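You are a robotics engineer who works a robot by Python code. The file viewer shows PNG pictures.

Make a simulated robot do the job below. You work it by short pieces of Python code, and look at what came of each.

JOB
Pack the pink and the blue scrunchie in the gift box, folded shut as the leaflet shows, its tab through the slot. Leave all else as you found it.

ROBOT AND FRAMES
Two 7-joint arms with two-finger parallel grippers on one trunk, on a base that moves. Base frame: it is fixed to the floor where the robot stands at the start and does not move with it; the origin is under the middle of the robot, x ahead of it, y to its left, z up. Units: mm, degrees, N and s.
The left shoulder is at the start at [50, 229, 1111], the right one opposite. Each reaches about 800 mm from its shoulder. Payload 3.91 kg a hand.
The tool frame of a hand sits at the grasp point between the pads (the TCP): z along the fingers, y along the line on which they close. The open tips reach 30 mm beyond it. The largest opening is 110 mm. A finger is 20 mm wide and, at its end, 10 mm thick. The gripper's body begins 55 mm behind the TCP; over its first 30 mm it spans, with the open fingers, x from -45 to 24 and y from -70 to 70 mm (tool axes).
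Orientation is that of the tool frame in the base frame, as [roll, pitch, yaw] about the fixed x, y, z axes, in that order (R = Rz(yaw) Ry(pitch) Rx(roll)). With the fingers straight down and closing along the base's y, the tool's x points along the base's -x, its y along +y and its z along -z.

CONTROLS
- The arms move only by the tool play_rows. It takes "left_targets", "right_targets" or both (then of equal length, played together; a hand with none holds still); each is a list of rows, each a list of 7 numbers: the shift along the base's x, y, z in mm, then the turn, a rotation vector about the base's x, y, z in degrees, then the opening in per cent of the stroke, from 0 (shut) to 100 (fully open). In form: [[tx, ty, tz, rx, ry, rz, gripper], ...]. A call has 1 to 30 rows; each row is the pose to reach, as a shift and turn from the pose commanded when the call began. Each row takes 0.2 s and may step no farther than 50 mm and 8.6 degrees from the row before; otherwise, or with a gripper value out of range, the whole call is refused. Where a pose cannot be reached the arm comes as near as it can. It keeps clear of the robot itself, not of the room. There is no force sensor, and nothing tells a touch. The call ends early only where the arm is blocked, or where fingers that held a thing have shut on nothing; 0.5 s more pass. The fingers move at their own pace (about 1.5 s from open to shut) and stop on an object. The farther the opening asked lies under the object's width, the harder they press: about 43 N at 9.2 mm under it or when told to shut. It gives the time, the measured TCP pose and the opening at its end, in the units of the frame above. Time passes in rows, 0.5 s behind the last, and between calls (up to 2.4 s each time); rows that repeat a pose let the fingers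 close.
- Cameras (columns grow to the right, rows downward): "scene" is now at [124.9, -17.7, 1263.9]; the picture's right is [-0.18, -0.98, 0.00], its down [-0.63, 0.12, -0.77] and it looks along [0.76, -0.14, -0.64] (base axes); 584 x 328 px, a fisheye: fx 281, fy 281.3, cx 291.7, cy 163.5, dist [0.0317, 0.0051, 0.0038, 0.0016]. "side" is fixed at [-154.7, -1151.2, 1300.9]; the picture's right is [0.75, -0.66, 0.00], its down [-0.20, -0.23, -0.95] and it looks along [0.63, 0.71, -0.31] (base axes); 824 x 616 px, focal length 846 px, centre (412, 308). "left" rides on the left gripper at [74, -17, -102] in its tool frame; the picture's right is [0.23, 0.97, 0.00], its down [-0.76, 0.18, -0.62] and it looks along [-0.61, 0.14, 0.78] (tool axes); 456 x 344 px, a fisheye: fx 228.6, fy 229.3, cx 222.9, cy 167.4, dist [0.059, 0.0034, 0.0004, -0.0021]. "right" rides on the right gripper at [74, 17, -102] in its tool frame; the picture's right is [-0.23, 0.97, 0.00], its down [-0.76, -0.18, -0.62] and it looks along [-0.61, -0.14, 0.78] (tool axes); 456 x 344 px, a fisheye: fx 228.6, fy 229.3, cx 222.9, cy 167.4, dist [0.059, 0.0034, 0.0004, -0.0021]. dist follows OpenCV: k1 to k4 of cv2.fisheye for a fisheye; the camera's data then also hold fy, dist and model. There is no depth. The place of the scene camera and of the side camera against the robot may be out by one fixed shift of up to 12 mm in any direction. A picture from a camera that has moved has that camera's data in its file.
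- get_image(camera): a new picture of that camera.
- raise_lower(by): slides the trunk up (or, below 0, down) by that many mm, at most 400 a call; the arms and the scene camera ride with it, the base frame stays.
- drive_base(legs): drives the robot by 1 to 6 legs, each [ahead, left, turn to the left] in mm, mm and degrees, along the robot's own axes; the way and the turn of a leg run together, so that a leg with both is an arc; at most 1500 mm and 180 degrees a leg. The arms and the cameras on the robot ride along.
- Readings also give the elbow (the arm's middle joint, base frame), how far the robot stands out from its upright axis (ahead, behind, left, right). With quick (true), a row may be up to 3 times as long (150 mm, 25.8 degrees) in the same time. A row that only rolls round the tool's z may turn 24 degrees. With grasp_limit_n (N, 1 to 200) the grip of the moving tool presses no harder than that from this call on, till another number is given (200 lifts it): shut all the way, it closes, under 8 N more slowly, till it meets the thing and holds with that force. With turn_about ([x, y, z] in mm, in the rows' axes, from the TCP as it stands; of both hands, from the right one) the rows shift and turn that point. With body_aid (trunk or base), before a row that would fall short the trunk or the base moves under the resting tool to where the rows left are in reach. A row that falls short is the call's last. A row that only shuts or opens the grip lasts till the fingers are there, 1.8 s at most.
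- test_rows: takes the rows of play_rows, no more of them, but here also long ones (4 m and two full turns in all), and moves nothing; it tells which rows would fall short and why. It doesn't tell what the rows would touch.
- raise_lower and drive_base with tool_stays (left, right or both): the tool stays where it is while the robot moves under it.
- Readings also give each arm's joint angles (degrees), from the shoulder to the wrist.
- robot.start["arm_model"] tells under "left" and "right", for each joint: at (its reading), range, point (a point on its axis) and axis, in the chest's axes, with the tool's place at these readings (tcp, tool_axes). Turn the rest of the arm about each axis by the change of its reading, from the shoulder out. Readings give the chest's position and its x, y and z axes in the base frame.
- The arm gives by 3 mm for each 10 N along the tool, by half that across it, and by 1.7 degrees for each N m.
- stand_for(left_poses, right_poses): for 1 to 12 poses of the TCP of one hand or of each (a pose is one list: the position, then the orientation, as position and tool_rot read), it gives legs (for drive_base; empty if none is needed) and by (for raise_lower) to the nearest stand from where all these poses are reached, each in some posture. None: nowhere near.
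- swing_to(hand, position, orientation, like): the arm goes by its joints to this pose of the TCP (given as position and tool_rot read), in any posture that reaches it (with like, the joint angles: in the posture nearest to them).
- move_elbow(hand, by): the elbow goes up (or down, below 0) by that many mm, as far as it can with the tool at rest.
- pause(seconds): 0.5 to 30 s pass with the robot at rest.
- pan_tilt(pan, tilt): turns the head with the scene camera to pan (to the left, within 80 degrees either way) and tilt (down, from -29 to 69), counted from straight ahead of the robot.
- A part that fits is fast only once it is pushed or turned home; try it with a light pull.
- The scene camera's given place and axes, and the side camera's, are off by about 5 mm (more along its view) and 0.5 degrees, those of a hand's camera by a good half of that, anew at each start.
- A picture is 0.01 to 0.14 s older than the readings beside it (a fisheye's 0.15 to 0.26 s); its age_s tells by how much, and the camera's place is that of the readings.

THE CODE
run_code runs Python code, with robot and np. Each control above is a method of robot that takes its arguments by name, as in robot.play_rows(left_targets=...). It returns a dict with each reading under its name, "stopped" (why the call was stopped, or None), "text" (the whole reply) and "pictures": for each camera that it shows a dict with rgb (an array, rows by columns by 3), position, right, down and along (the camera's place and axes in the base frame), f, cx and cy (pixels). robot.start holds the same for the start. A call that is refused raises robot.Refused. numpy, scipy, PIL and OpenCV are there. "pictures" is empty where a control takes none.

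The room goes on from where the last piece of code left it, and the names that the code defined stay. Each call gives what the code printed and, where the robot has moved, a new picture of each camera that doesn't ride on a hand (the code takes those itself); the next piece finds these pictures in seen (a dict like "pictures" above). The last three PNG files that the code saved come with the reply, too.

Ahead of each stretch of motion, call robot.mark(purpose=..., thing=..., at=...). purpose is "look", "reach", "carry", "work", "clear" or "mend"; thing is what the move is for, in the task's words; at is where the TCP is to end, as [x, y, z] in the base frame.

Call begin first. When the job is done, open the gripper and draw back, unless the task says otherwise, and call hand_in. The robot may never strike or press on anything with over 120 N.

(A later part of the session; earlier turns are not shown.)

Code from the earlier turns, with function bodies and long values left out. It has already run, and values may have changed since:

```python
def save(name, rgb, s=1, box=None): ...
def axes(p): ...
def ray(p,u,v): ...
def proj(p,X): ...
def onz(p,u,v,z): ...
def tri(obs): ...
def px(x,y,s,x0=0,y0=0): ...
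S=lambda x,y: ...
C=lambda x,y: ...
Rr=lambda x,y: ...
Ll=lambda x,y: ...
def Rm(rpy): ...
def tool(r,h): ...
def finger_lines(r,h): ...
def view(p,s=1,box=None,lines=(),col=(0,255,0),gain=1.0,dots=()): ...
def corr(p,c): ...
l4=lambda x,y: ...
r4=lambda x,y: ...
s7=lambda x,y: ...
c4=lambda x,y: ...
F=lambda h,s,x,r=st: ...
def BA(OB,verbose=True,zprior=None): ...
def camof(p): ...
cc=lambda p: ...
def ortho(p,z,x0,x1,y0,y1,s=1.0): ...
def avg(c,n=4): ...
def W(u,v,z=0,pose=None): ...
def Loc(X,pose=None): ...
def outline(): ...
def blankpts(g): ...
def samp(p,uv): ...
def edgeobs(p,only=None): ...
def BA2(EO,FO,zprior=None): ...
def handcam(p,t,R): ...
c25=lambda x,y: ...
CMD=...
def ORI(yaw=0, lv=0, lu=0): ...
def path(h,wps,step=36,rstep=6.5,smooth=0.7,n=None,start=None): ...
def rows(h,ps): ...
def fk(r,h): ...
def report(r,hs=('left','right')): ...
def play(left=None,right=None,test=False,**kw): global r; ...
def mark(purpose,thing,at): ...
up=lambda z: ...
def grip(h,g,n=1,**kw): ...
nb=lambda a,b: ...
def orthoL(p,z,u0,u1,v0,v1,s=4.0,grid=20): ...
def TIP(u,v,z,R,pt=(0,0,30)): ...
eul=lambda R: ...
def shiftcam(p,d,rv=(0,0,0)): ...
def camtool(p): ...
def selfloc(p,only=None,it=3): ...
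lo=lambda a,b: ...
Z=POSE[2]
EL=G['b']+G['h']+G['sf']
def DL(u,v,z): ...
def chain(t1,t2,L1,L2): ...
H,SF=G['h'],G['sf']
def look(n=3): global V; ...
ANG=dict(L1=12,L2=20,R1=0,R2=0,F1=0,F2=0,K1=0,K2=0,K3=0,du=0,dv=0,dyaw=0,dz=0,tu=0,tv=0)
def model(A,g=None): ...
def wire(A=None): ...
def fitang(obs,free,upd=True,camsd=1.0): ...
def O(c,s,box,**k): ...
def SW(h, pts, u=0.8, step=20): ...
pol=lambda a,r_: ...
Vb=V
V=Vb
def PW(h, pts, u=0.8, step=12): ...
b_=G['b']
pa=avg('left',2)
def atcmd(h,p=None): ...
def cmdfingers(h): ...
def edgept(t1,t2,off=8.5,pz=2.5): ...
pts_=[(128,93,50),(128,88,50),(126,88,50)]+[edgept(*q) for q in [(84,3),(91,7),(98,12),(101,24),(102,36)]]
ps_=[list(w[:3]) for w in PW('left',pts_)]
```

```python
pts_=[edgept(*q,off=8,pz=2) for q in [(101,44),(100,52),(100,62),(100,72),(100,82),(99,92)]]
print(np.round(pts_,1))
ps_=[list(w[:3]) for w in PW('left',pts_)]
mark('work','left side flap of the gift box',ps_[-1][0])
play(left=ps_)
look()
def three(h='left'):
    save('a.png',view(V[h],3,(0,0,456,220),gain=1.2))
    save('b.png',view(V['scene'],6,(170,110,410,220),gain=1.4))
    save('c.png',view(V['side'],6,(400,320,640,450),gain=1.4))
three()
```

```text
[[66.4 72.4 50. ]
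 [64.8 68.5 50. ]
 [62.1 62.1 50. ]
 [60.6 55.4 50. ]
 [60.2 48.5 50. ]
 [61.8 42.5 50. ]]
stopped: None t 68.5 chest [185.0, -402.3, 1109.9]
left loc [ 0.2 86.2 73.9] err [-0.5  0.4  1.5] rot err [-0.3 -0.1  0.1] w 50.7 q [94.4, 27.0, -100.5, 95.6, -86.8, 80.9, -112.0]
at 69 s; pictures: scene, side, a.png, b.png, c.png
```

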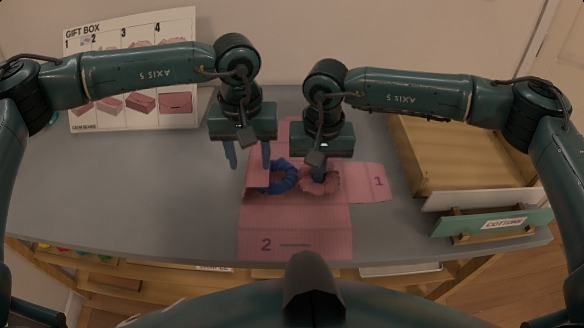

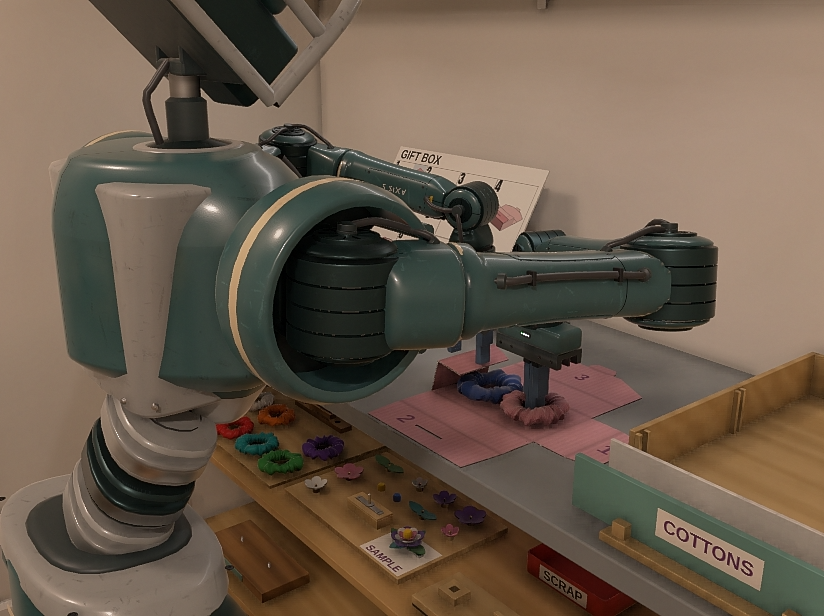

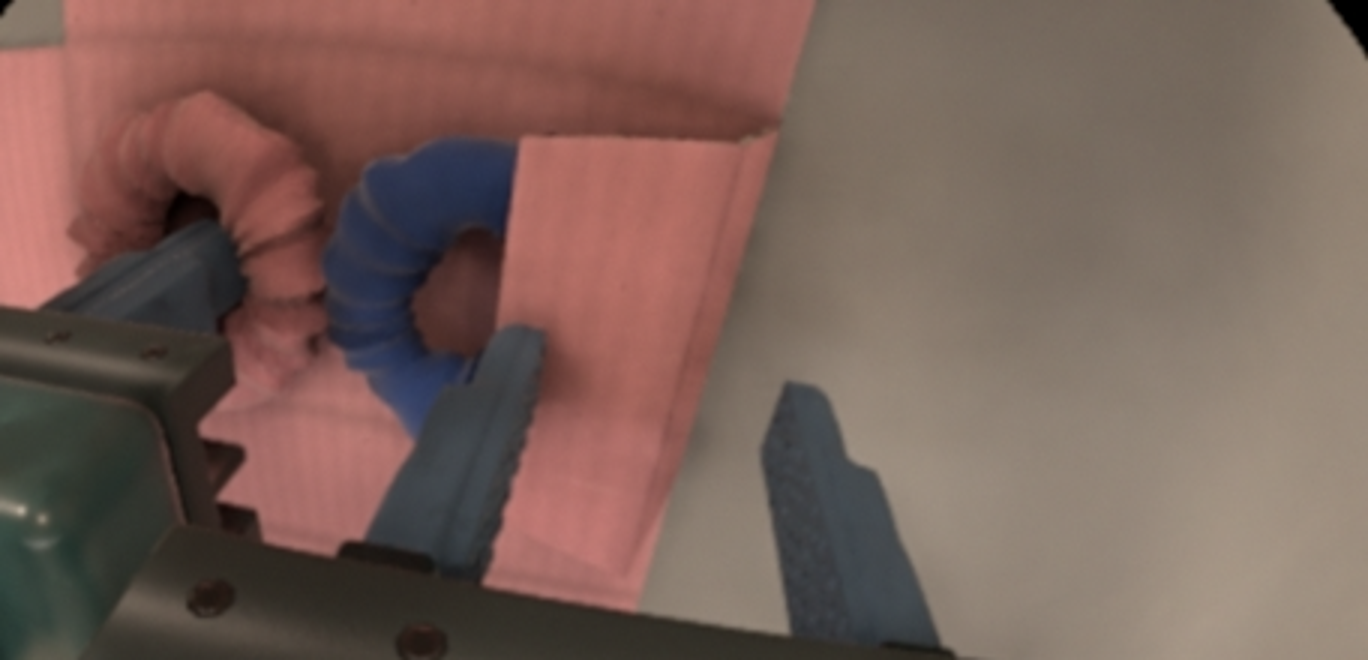

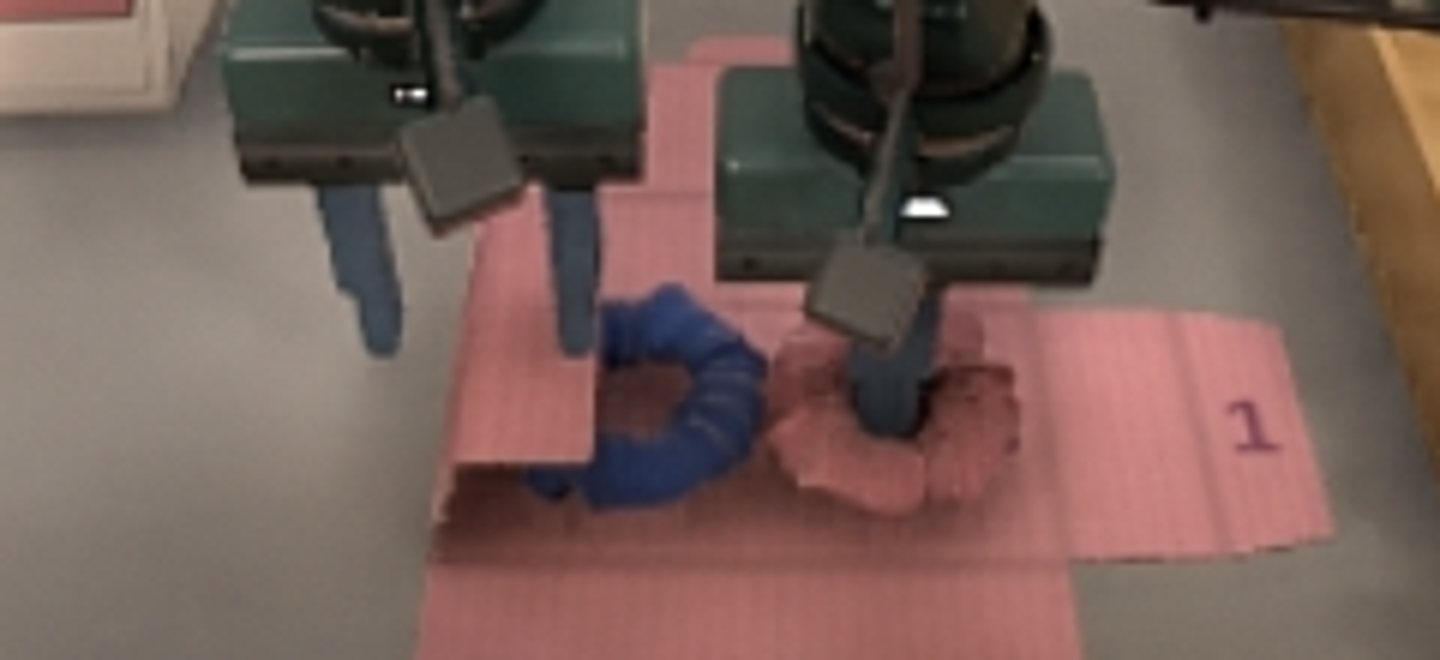

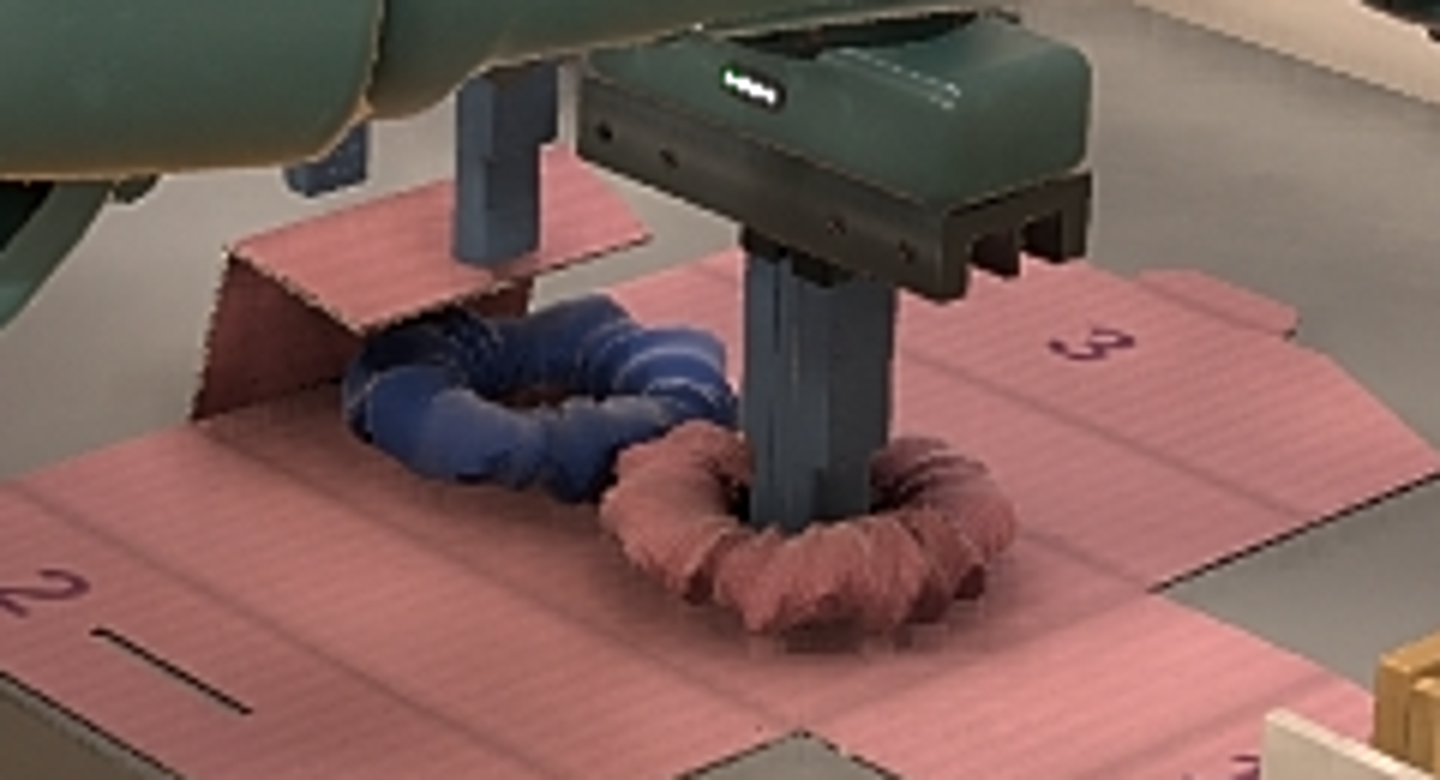

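```python
pts_=[(64,36,46),(68,31,39),(74,27,31),(82,24,22),(90,22,14),(96,22,7),(97,22,5)]
ps_=[list(w[:3]) for w in PW('left',pts_)]
mark('work','left side flap of the gift box',ps_[-1][0])
play(left=ps_,grasp_limit_n=20)
look(); three()
```

```text
stopped: None t 71.1 chest [185.0, -402.3, 1109.9]
left loc [ 0.1 97.9 52.6] err [-0.5 -0.6  0.6] rot err [-0.1 -0.1  0. ] w 4.9 q [92.5, 28.7, -101.8, 96.2, -89.0, 79.1, -112.7]
at 71 s; pictures: scene, side, a.png, b.png, c.png
```

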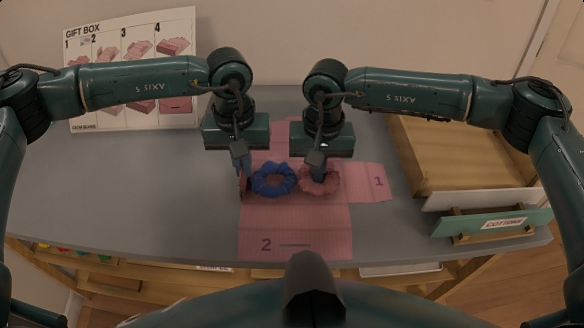

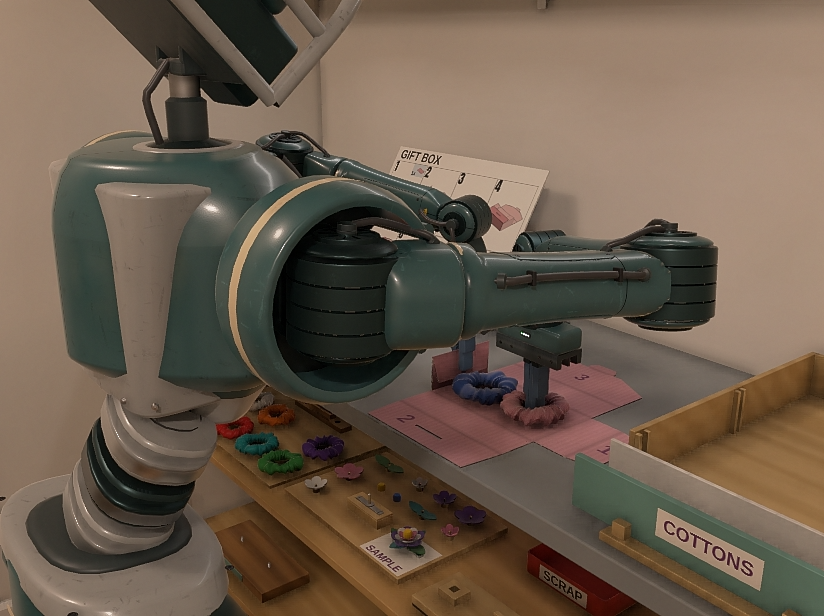

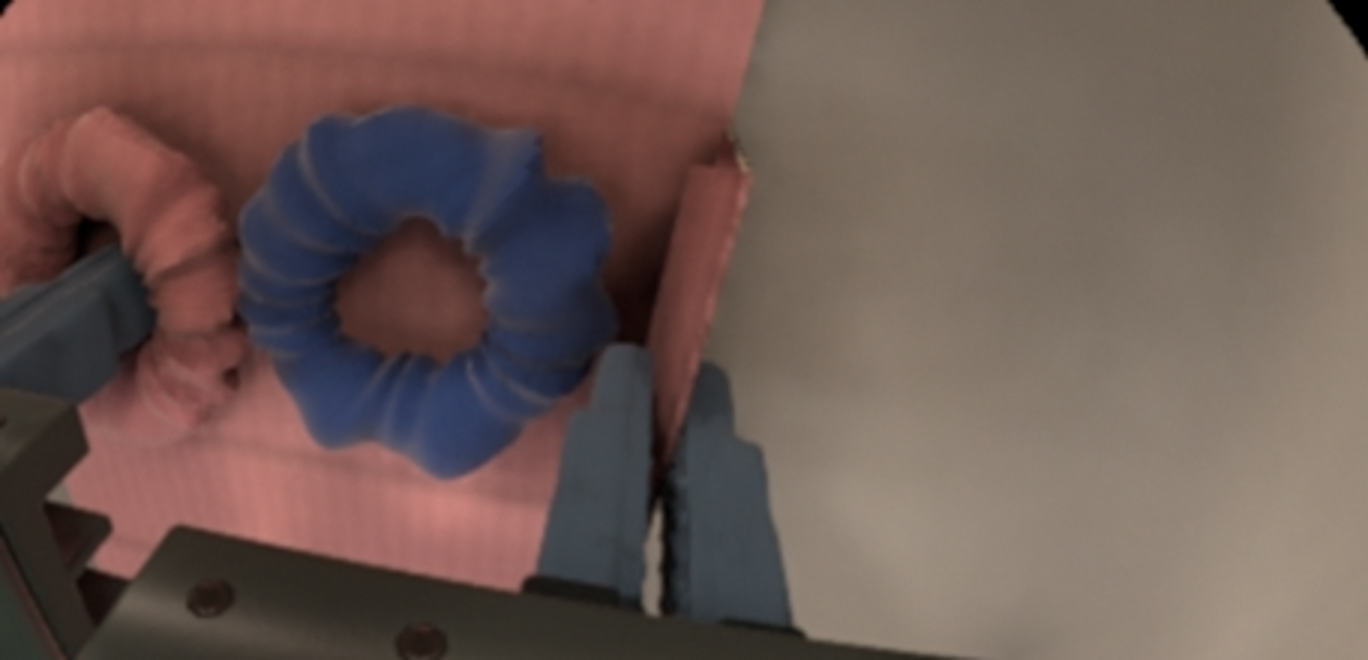

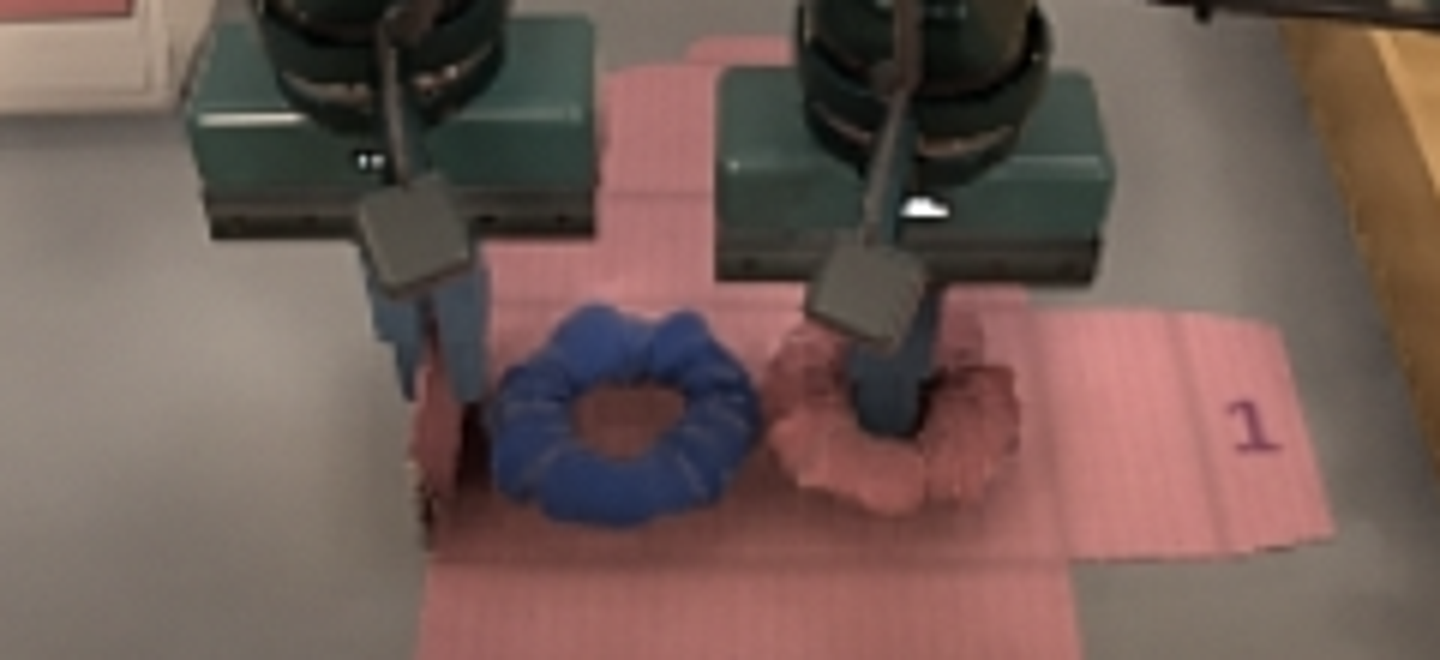

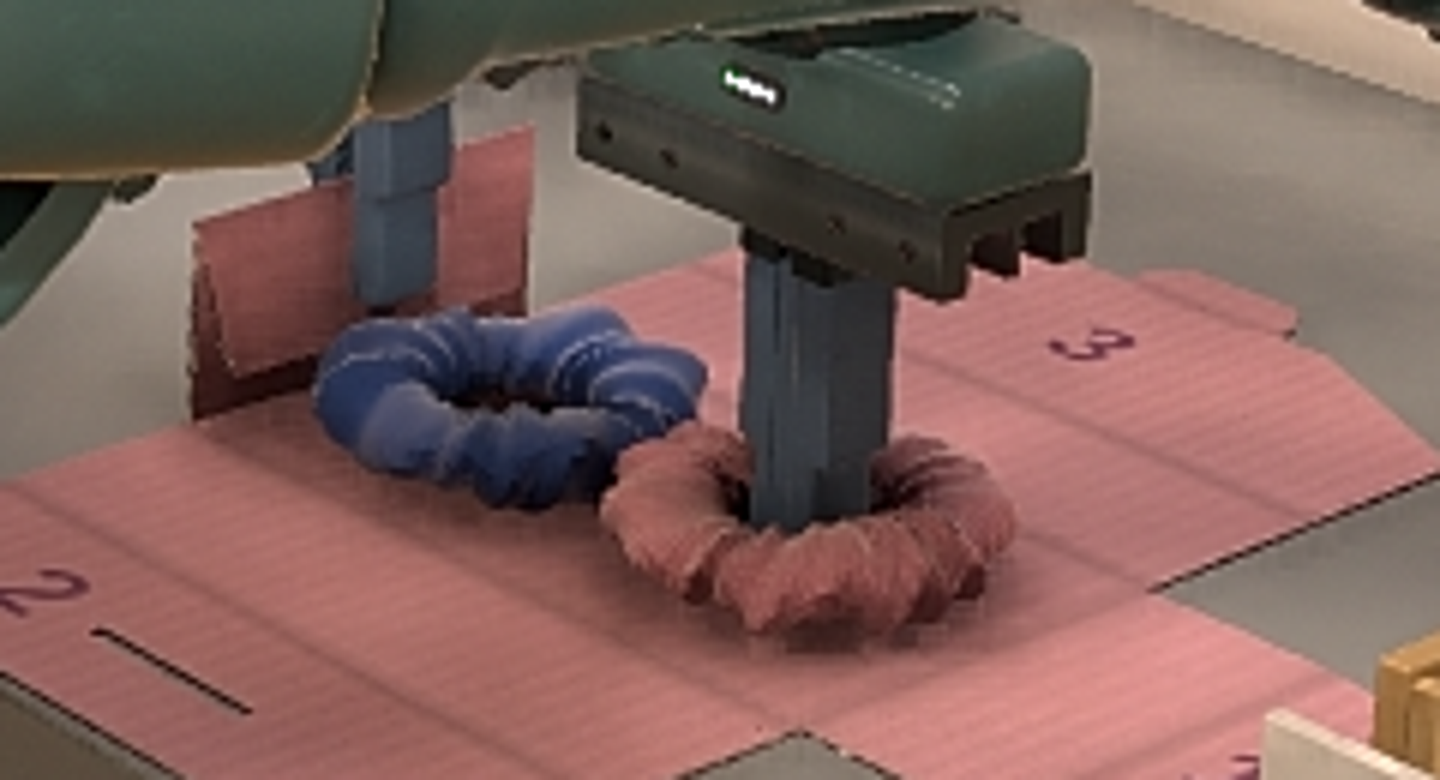

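```python
pts_=[(99,24,12),(92,30,24),(85,40,33),(82,53,36),(82,68,36),(82,80,36)]
ps_=[list(w[:3]) for w in PW('left',pts_)]
mark('clear','left side flap of the gift box',ps_[-1][0])
play(left=ps_)
look(); three()
```

```text
stopped: None t 73.5 chest [185.1, -402.3, 1109.5]
left loc [  0.2  98.9 109.7] err [-0.5 -0.1 -0.3] rot err [-0.1 -0.1  0. ] w 35.4 q [98.5, 29.4, -99.1, 96.9, -83.4, 84.1, -113.3]
at 74 s; pictures: scene, side, a.png, b.png, c.png
```

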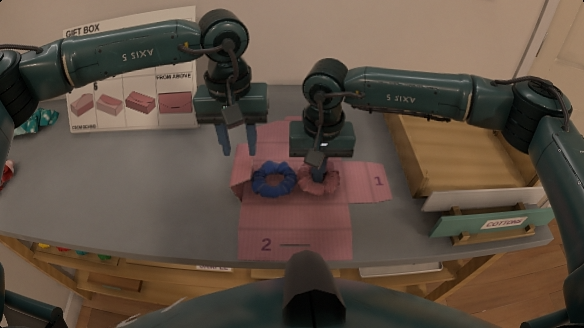

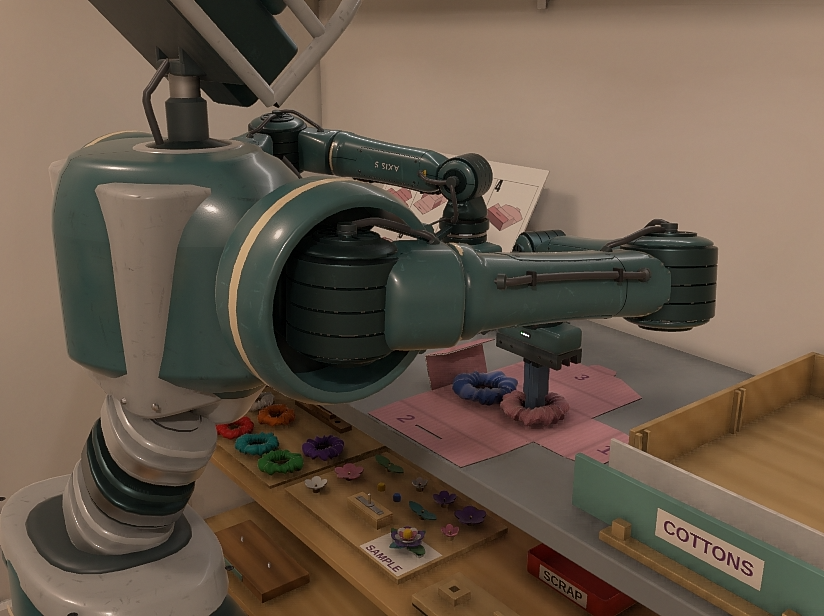

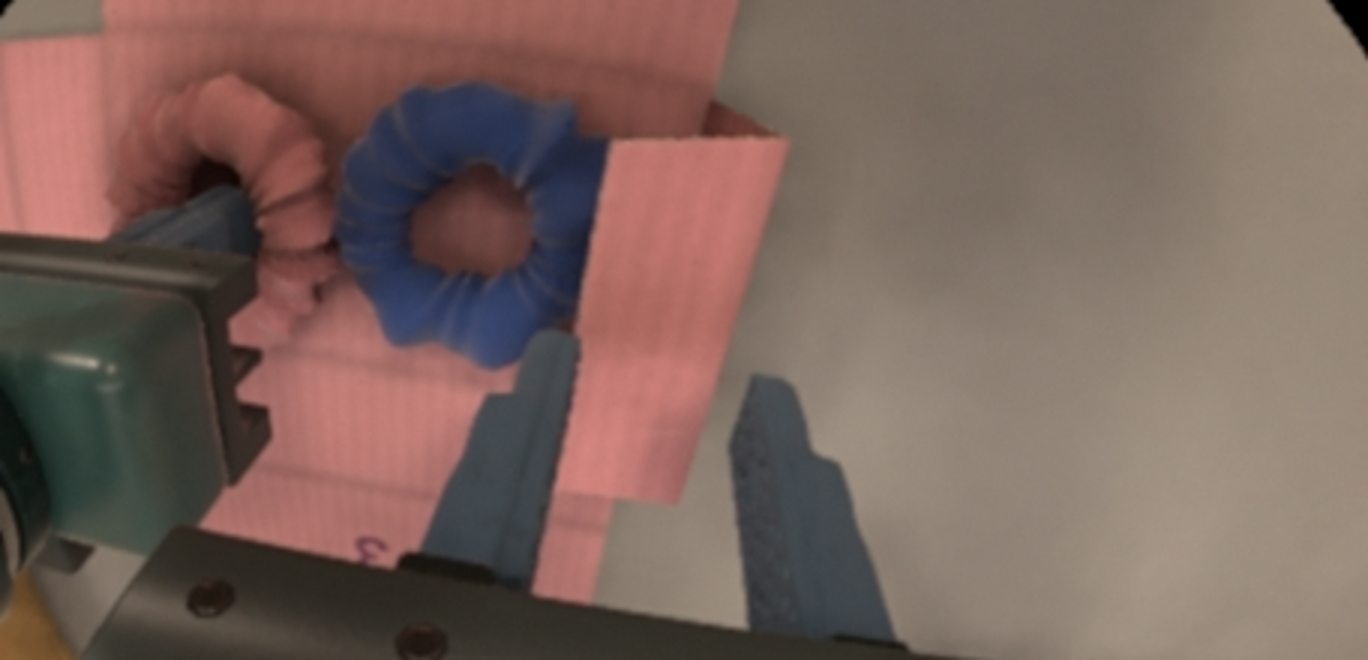

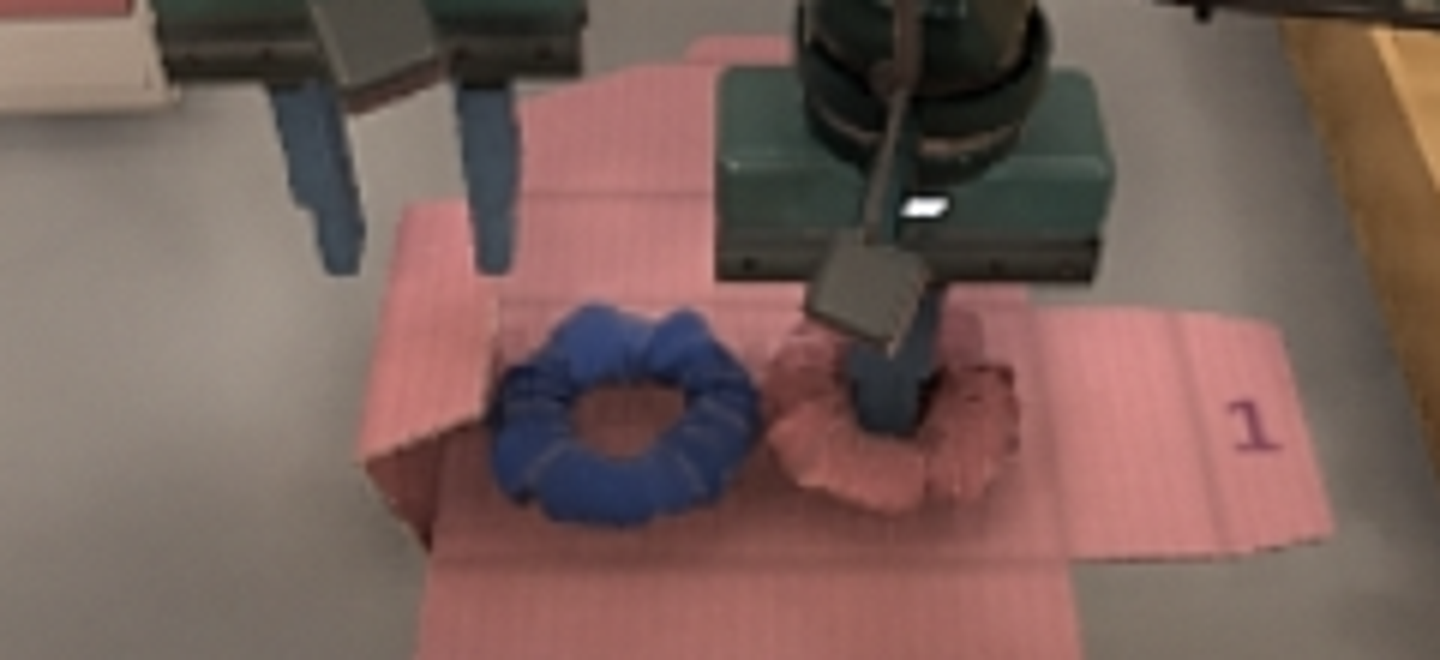

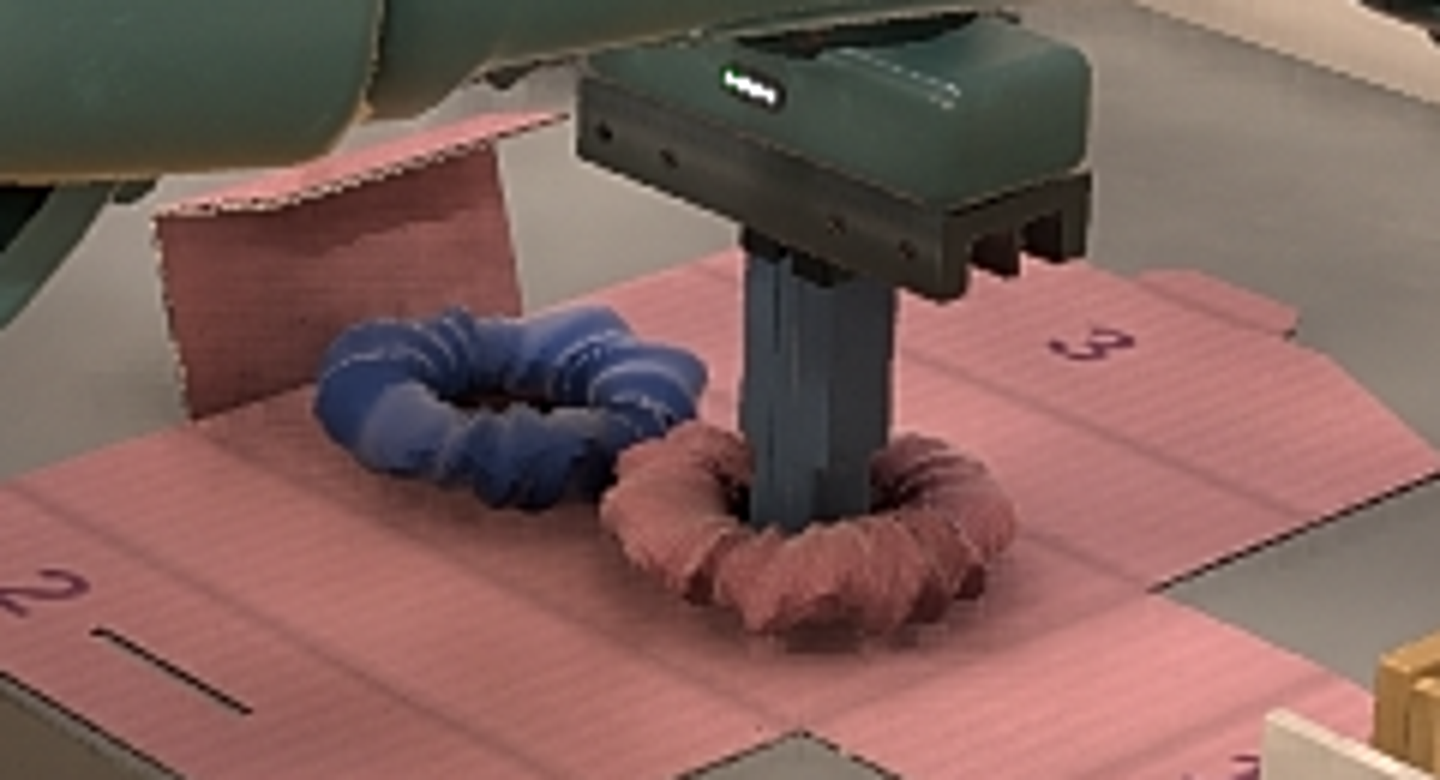

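```python
ANG.update(L1=72,L2=85)
SC=lambda **k:O('scene',6,(170,110),**k); SD=lambda **k:O('side',6,(400,320),**k)
fitang(O('left',3,(0,0),B_nL=(711,99),L1n=(786,138),L2n=(611,140),L1f=(678,502))+SC(L2n=(484,415),L1n=(361,458),L1f=(408,205),B_nL=(428,556),B_nR=(1069,558),R2n=(1336,533),R2f=(1281,324))+SD(L1n=(160,215),L2n=(272,210),L2f=(570,117),B_nL=(192,420),B_nR=(800,732)),['L1','L2'])
print(Loc(model(ANG)['L2n']),Loc(model(ANG)['L1n']))
old=V['left']; look()
save('a.png',np.vstack([view(old,5,(150,20,350,180),gain=1.2),view(V['left'],5,(150,20,350,180),gain=1.2)]))
```

```text
{'L1': 73.1, 'L2': 90.8} res px [0.3 0.2 0.4 1.1 0.1 0.6 0.6 0.4 0.3 0.3 0.5 1.8 1.7 0.7 0.8 0.2] cam [-0.7  0.4  0.5 -0.5  0.8 -0.1  0.2  0.   0.7]
[-46.7  77.1  61.4] [-54.7 115.2  50.4]
at 74 s; pictures: a.png
```

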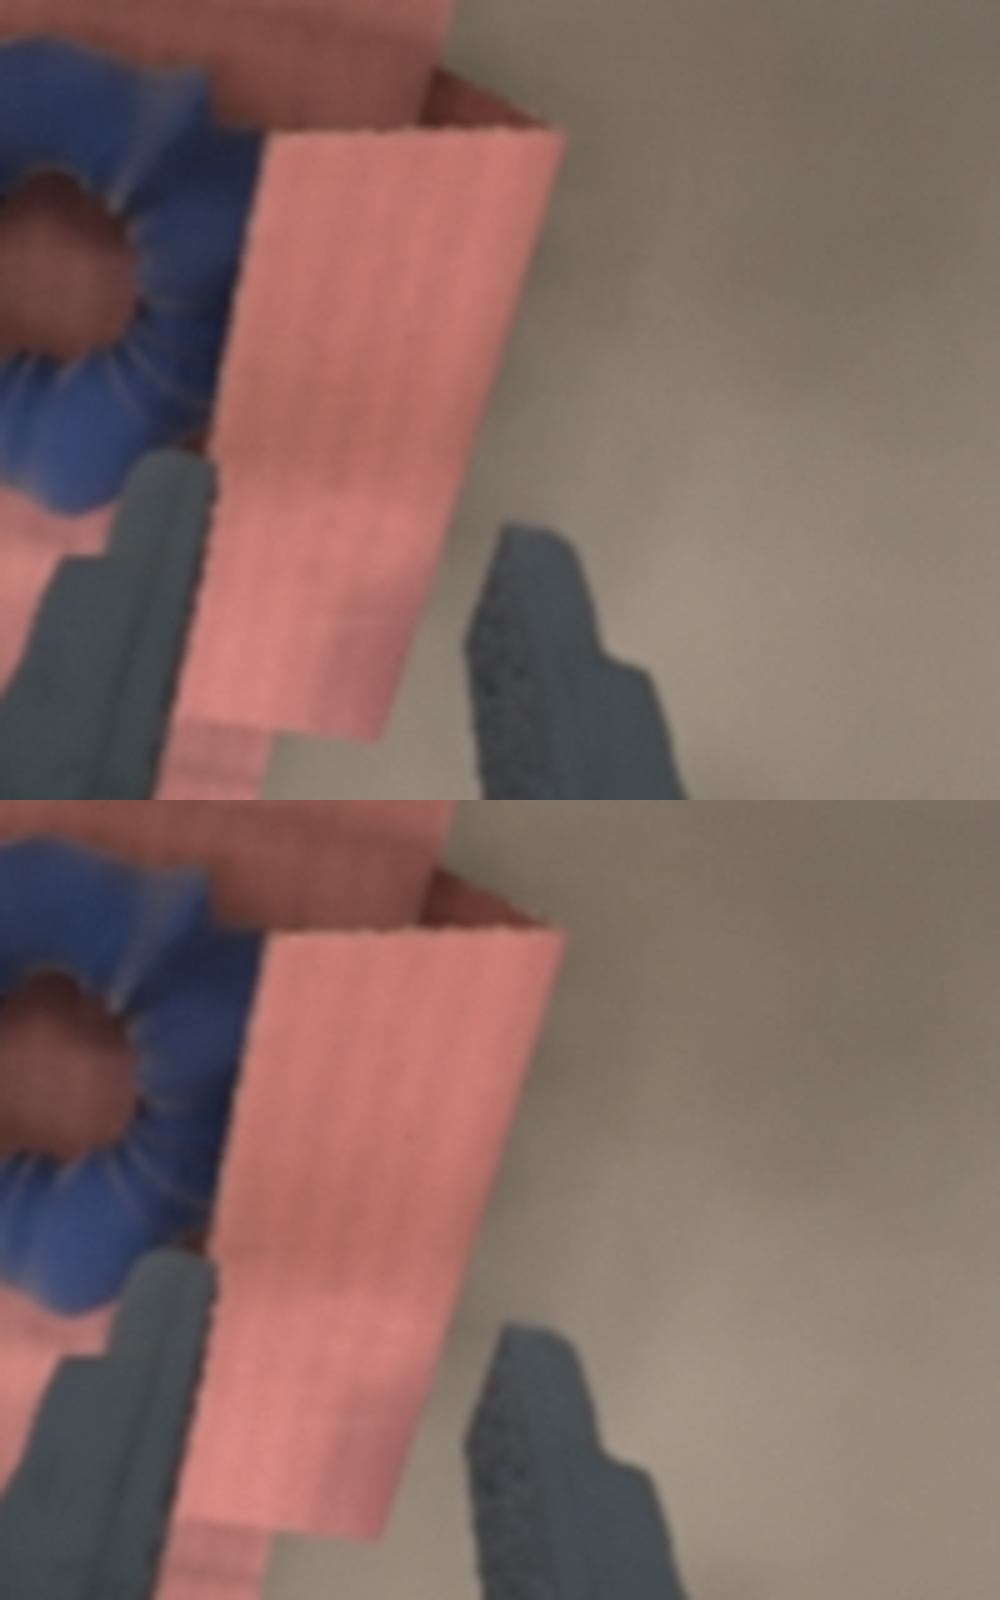

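```python
hole=Loc(onz(cc(V['left']),*px(472,220,3),Z+12)); print(hole)
RR=ORI(0,2); ptR=(0,10.5,30); dv=ANG['dv']
pr=path('right',[(W(4,-46,66),None,0,20),(W(1,-EL-16,62),RR,0,34),(TIP(0.8,-EL+dv-5,4,RR,ptR),RR,0,18),(TIP(0.8,-EL+dv-4,-2.8,RR,ptR),RR,0,6)],smooth=0.5)
pl=path('left',[(W(hole[0],92,112),ORI(),0,6),(W(hole[0],hole[1],108),ORI(),0,18),(W(hole[0],hole[1],38),None,0,24),(W(hole[0],hole[1],27),None,0,7)],smooth=0.5)
print(len(pl),len(pr),[round(Loc(a[0])[1]-Loc(b[0])[1]) for a,b in zip(pl,pr)])
mark('reach','right side flap of the gift box',pr[-1][0])
play(left=pl,right=pr,grasp_limit_n=200)
look()
ro=lambda a,b: (a[0]=='R' or b[0]=='R')
qa=selfloc(V['right'],ro)
three('right')
save('a.png',np.hstack([orthoL(qa,0,-60,60,-230,-130,7,10),orthoL(handcam(V['right'],*CMD['right'][:2]),-2,-60,60,-230,-130,7,10)]))
```

```text
[-6.4 37.9 12. ]
12 12 [144, 142, 143, 156, 170, 186, 210, 238, 246, 246, 246, 246]
stopped: None t 76.1 chest [187.2, -403.2, 1112.0]
left loc [-4.4 37.7 31.2] err [ 1.9 -0.1  4.2] rot err [-0.1 -0.2  0.2] w 0.0 q [90.1, 18.4, -102.7, 90.6, -90.2, 77.1, -107.7]
right loc [  -0.1 -207.8   29.2] err [-0.9 -0.1  1.7] rot err [ 0.2 -0.1 -0.1] w 0.0 q [88.1, 45.3, -100.5, 100.4, -94.6, 80.1, -124.0]
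selfloc right 19 [-0.2 -0.9  0.   0.  -0.   0. ] rms 0.32 ('tcp', array([   0.7, -208.6,   29. ]))
at 76 s; pictures: scene, side, b.png, c.png, a.png
```

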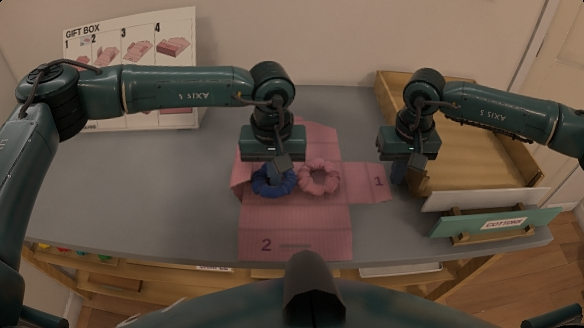

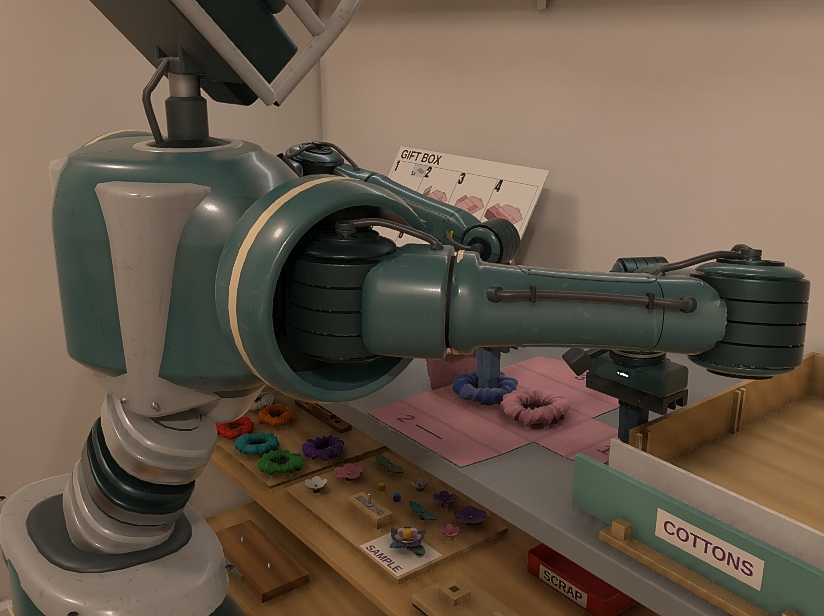

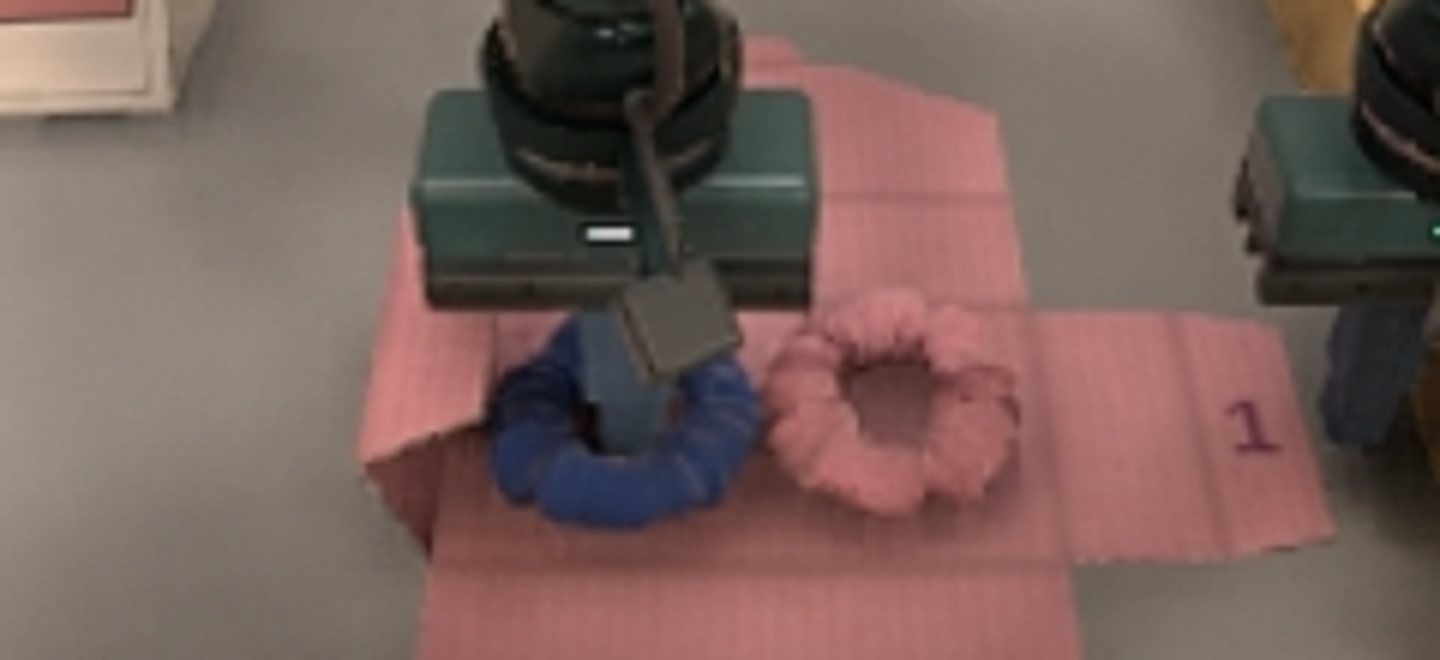

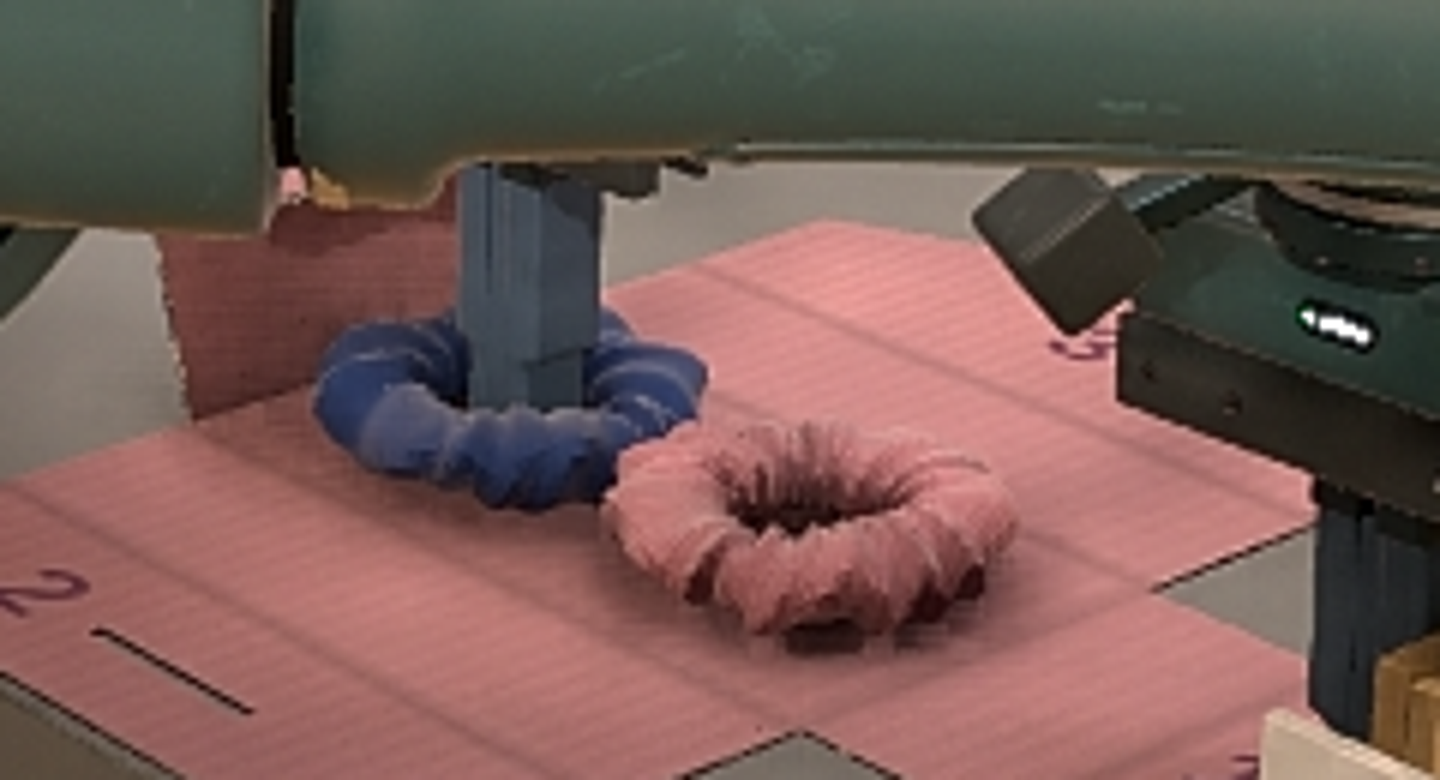

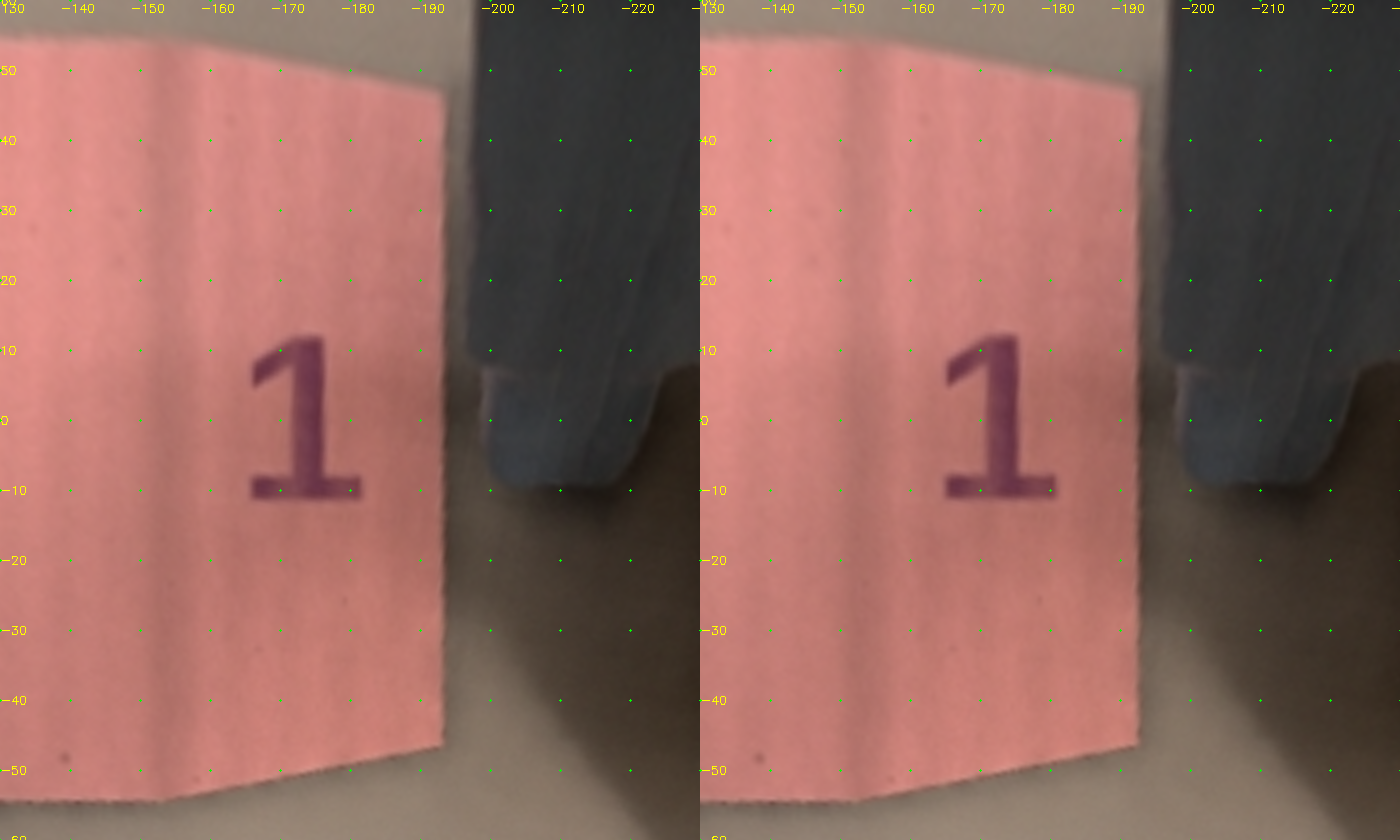

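```python
ANG['dv']=0.3
t0=Loc(CMD['right'][0]+RR@np.array(ptR)); v0=-t0[1]-6.8+ANG['dv']; print(t0,v0)
pts_=[(v0+3,-2.8,-2),(v0,-2.6,-2)]
for t1,t2 in [(0,3),(1,7),(3,12),(7,17),(12,20)]:
    c=chain(t1,t2,H,SF); pts_.append((v0+c[0]-H-SF,-1.3+c[1],-2))
hv=v0-H-SF+0.6
for a,lean,rr_ in [(24,1,89.8),(30,5,89.8),(37,10,89.8),(44,15,88.8),(51,20,87),(59,25,84)]:
    pts_.append((hv+rr_*np.cos(np.radians(a)),rr_*np.sin(np.radians(a)),lean))
ps_=[list(w[:3]) for w in SW('right',pts_)]
mark('work','right side wall of the gift box',ps_[-1][0])
play(right=ps_)
look(); three('right')
```

```text
[   0.8 -198.3   -2.8] 191.75586756169955
stopped: None t 79.2 chest [187.5, -403.3, 1111.7]
right loc [   0.8 -165.6   94.7] err [ 0.2 -0.3 -0. ] rot err [-0.1 -0.1 -0.1] w 0.0 q [85.2, 52.6, -87.7, 102.2, -76.5, 70.4, -133.3]
at 79 s; pictures: scene, side, a.png, b.png, c.png
```

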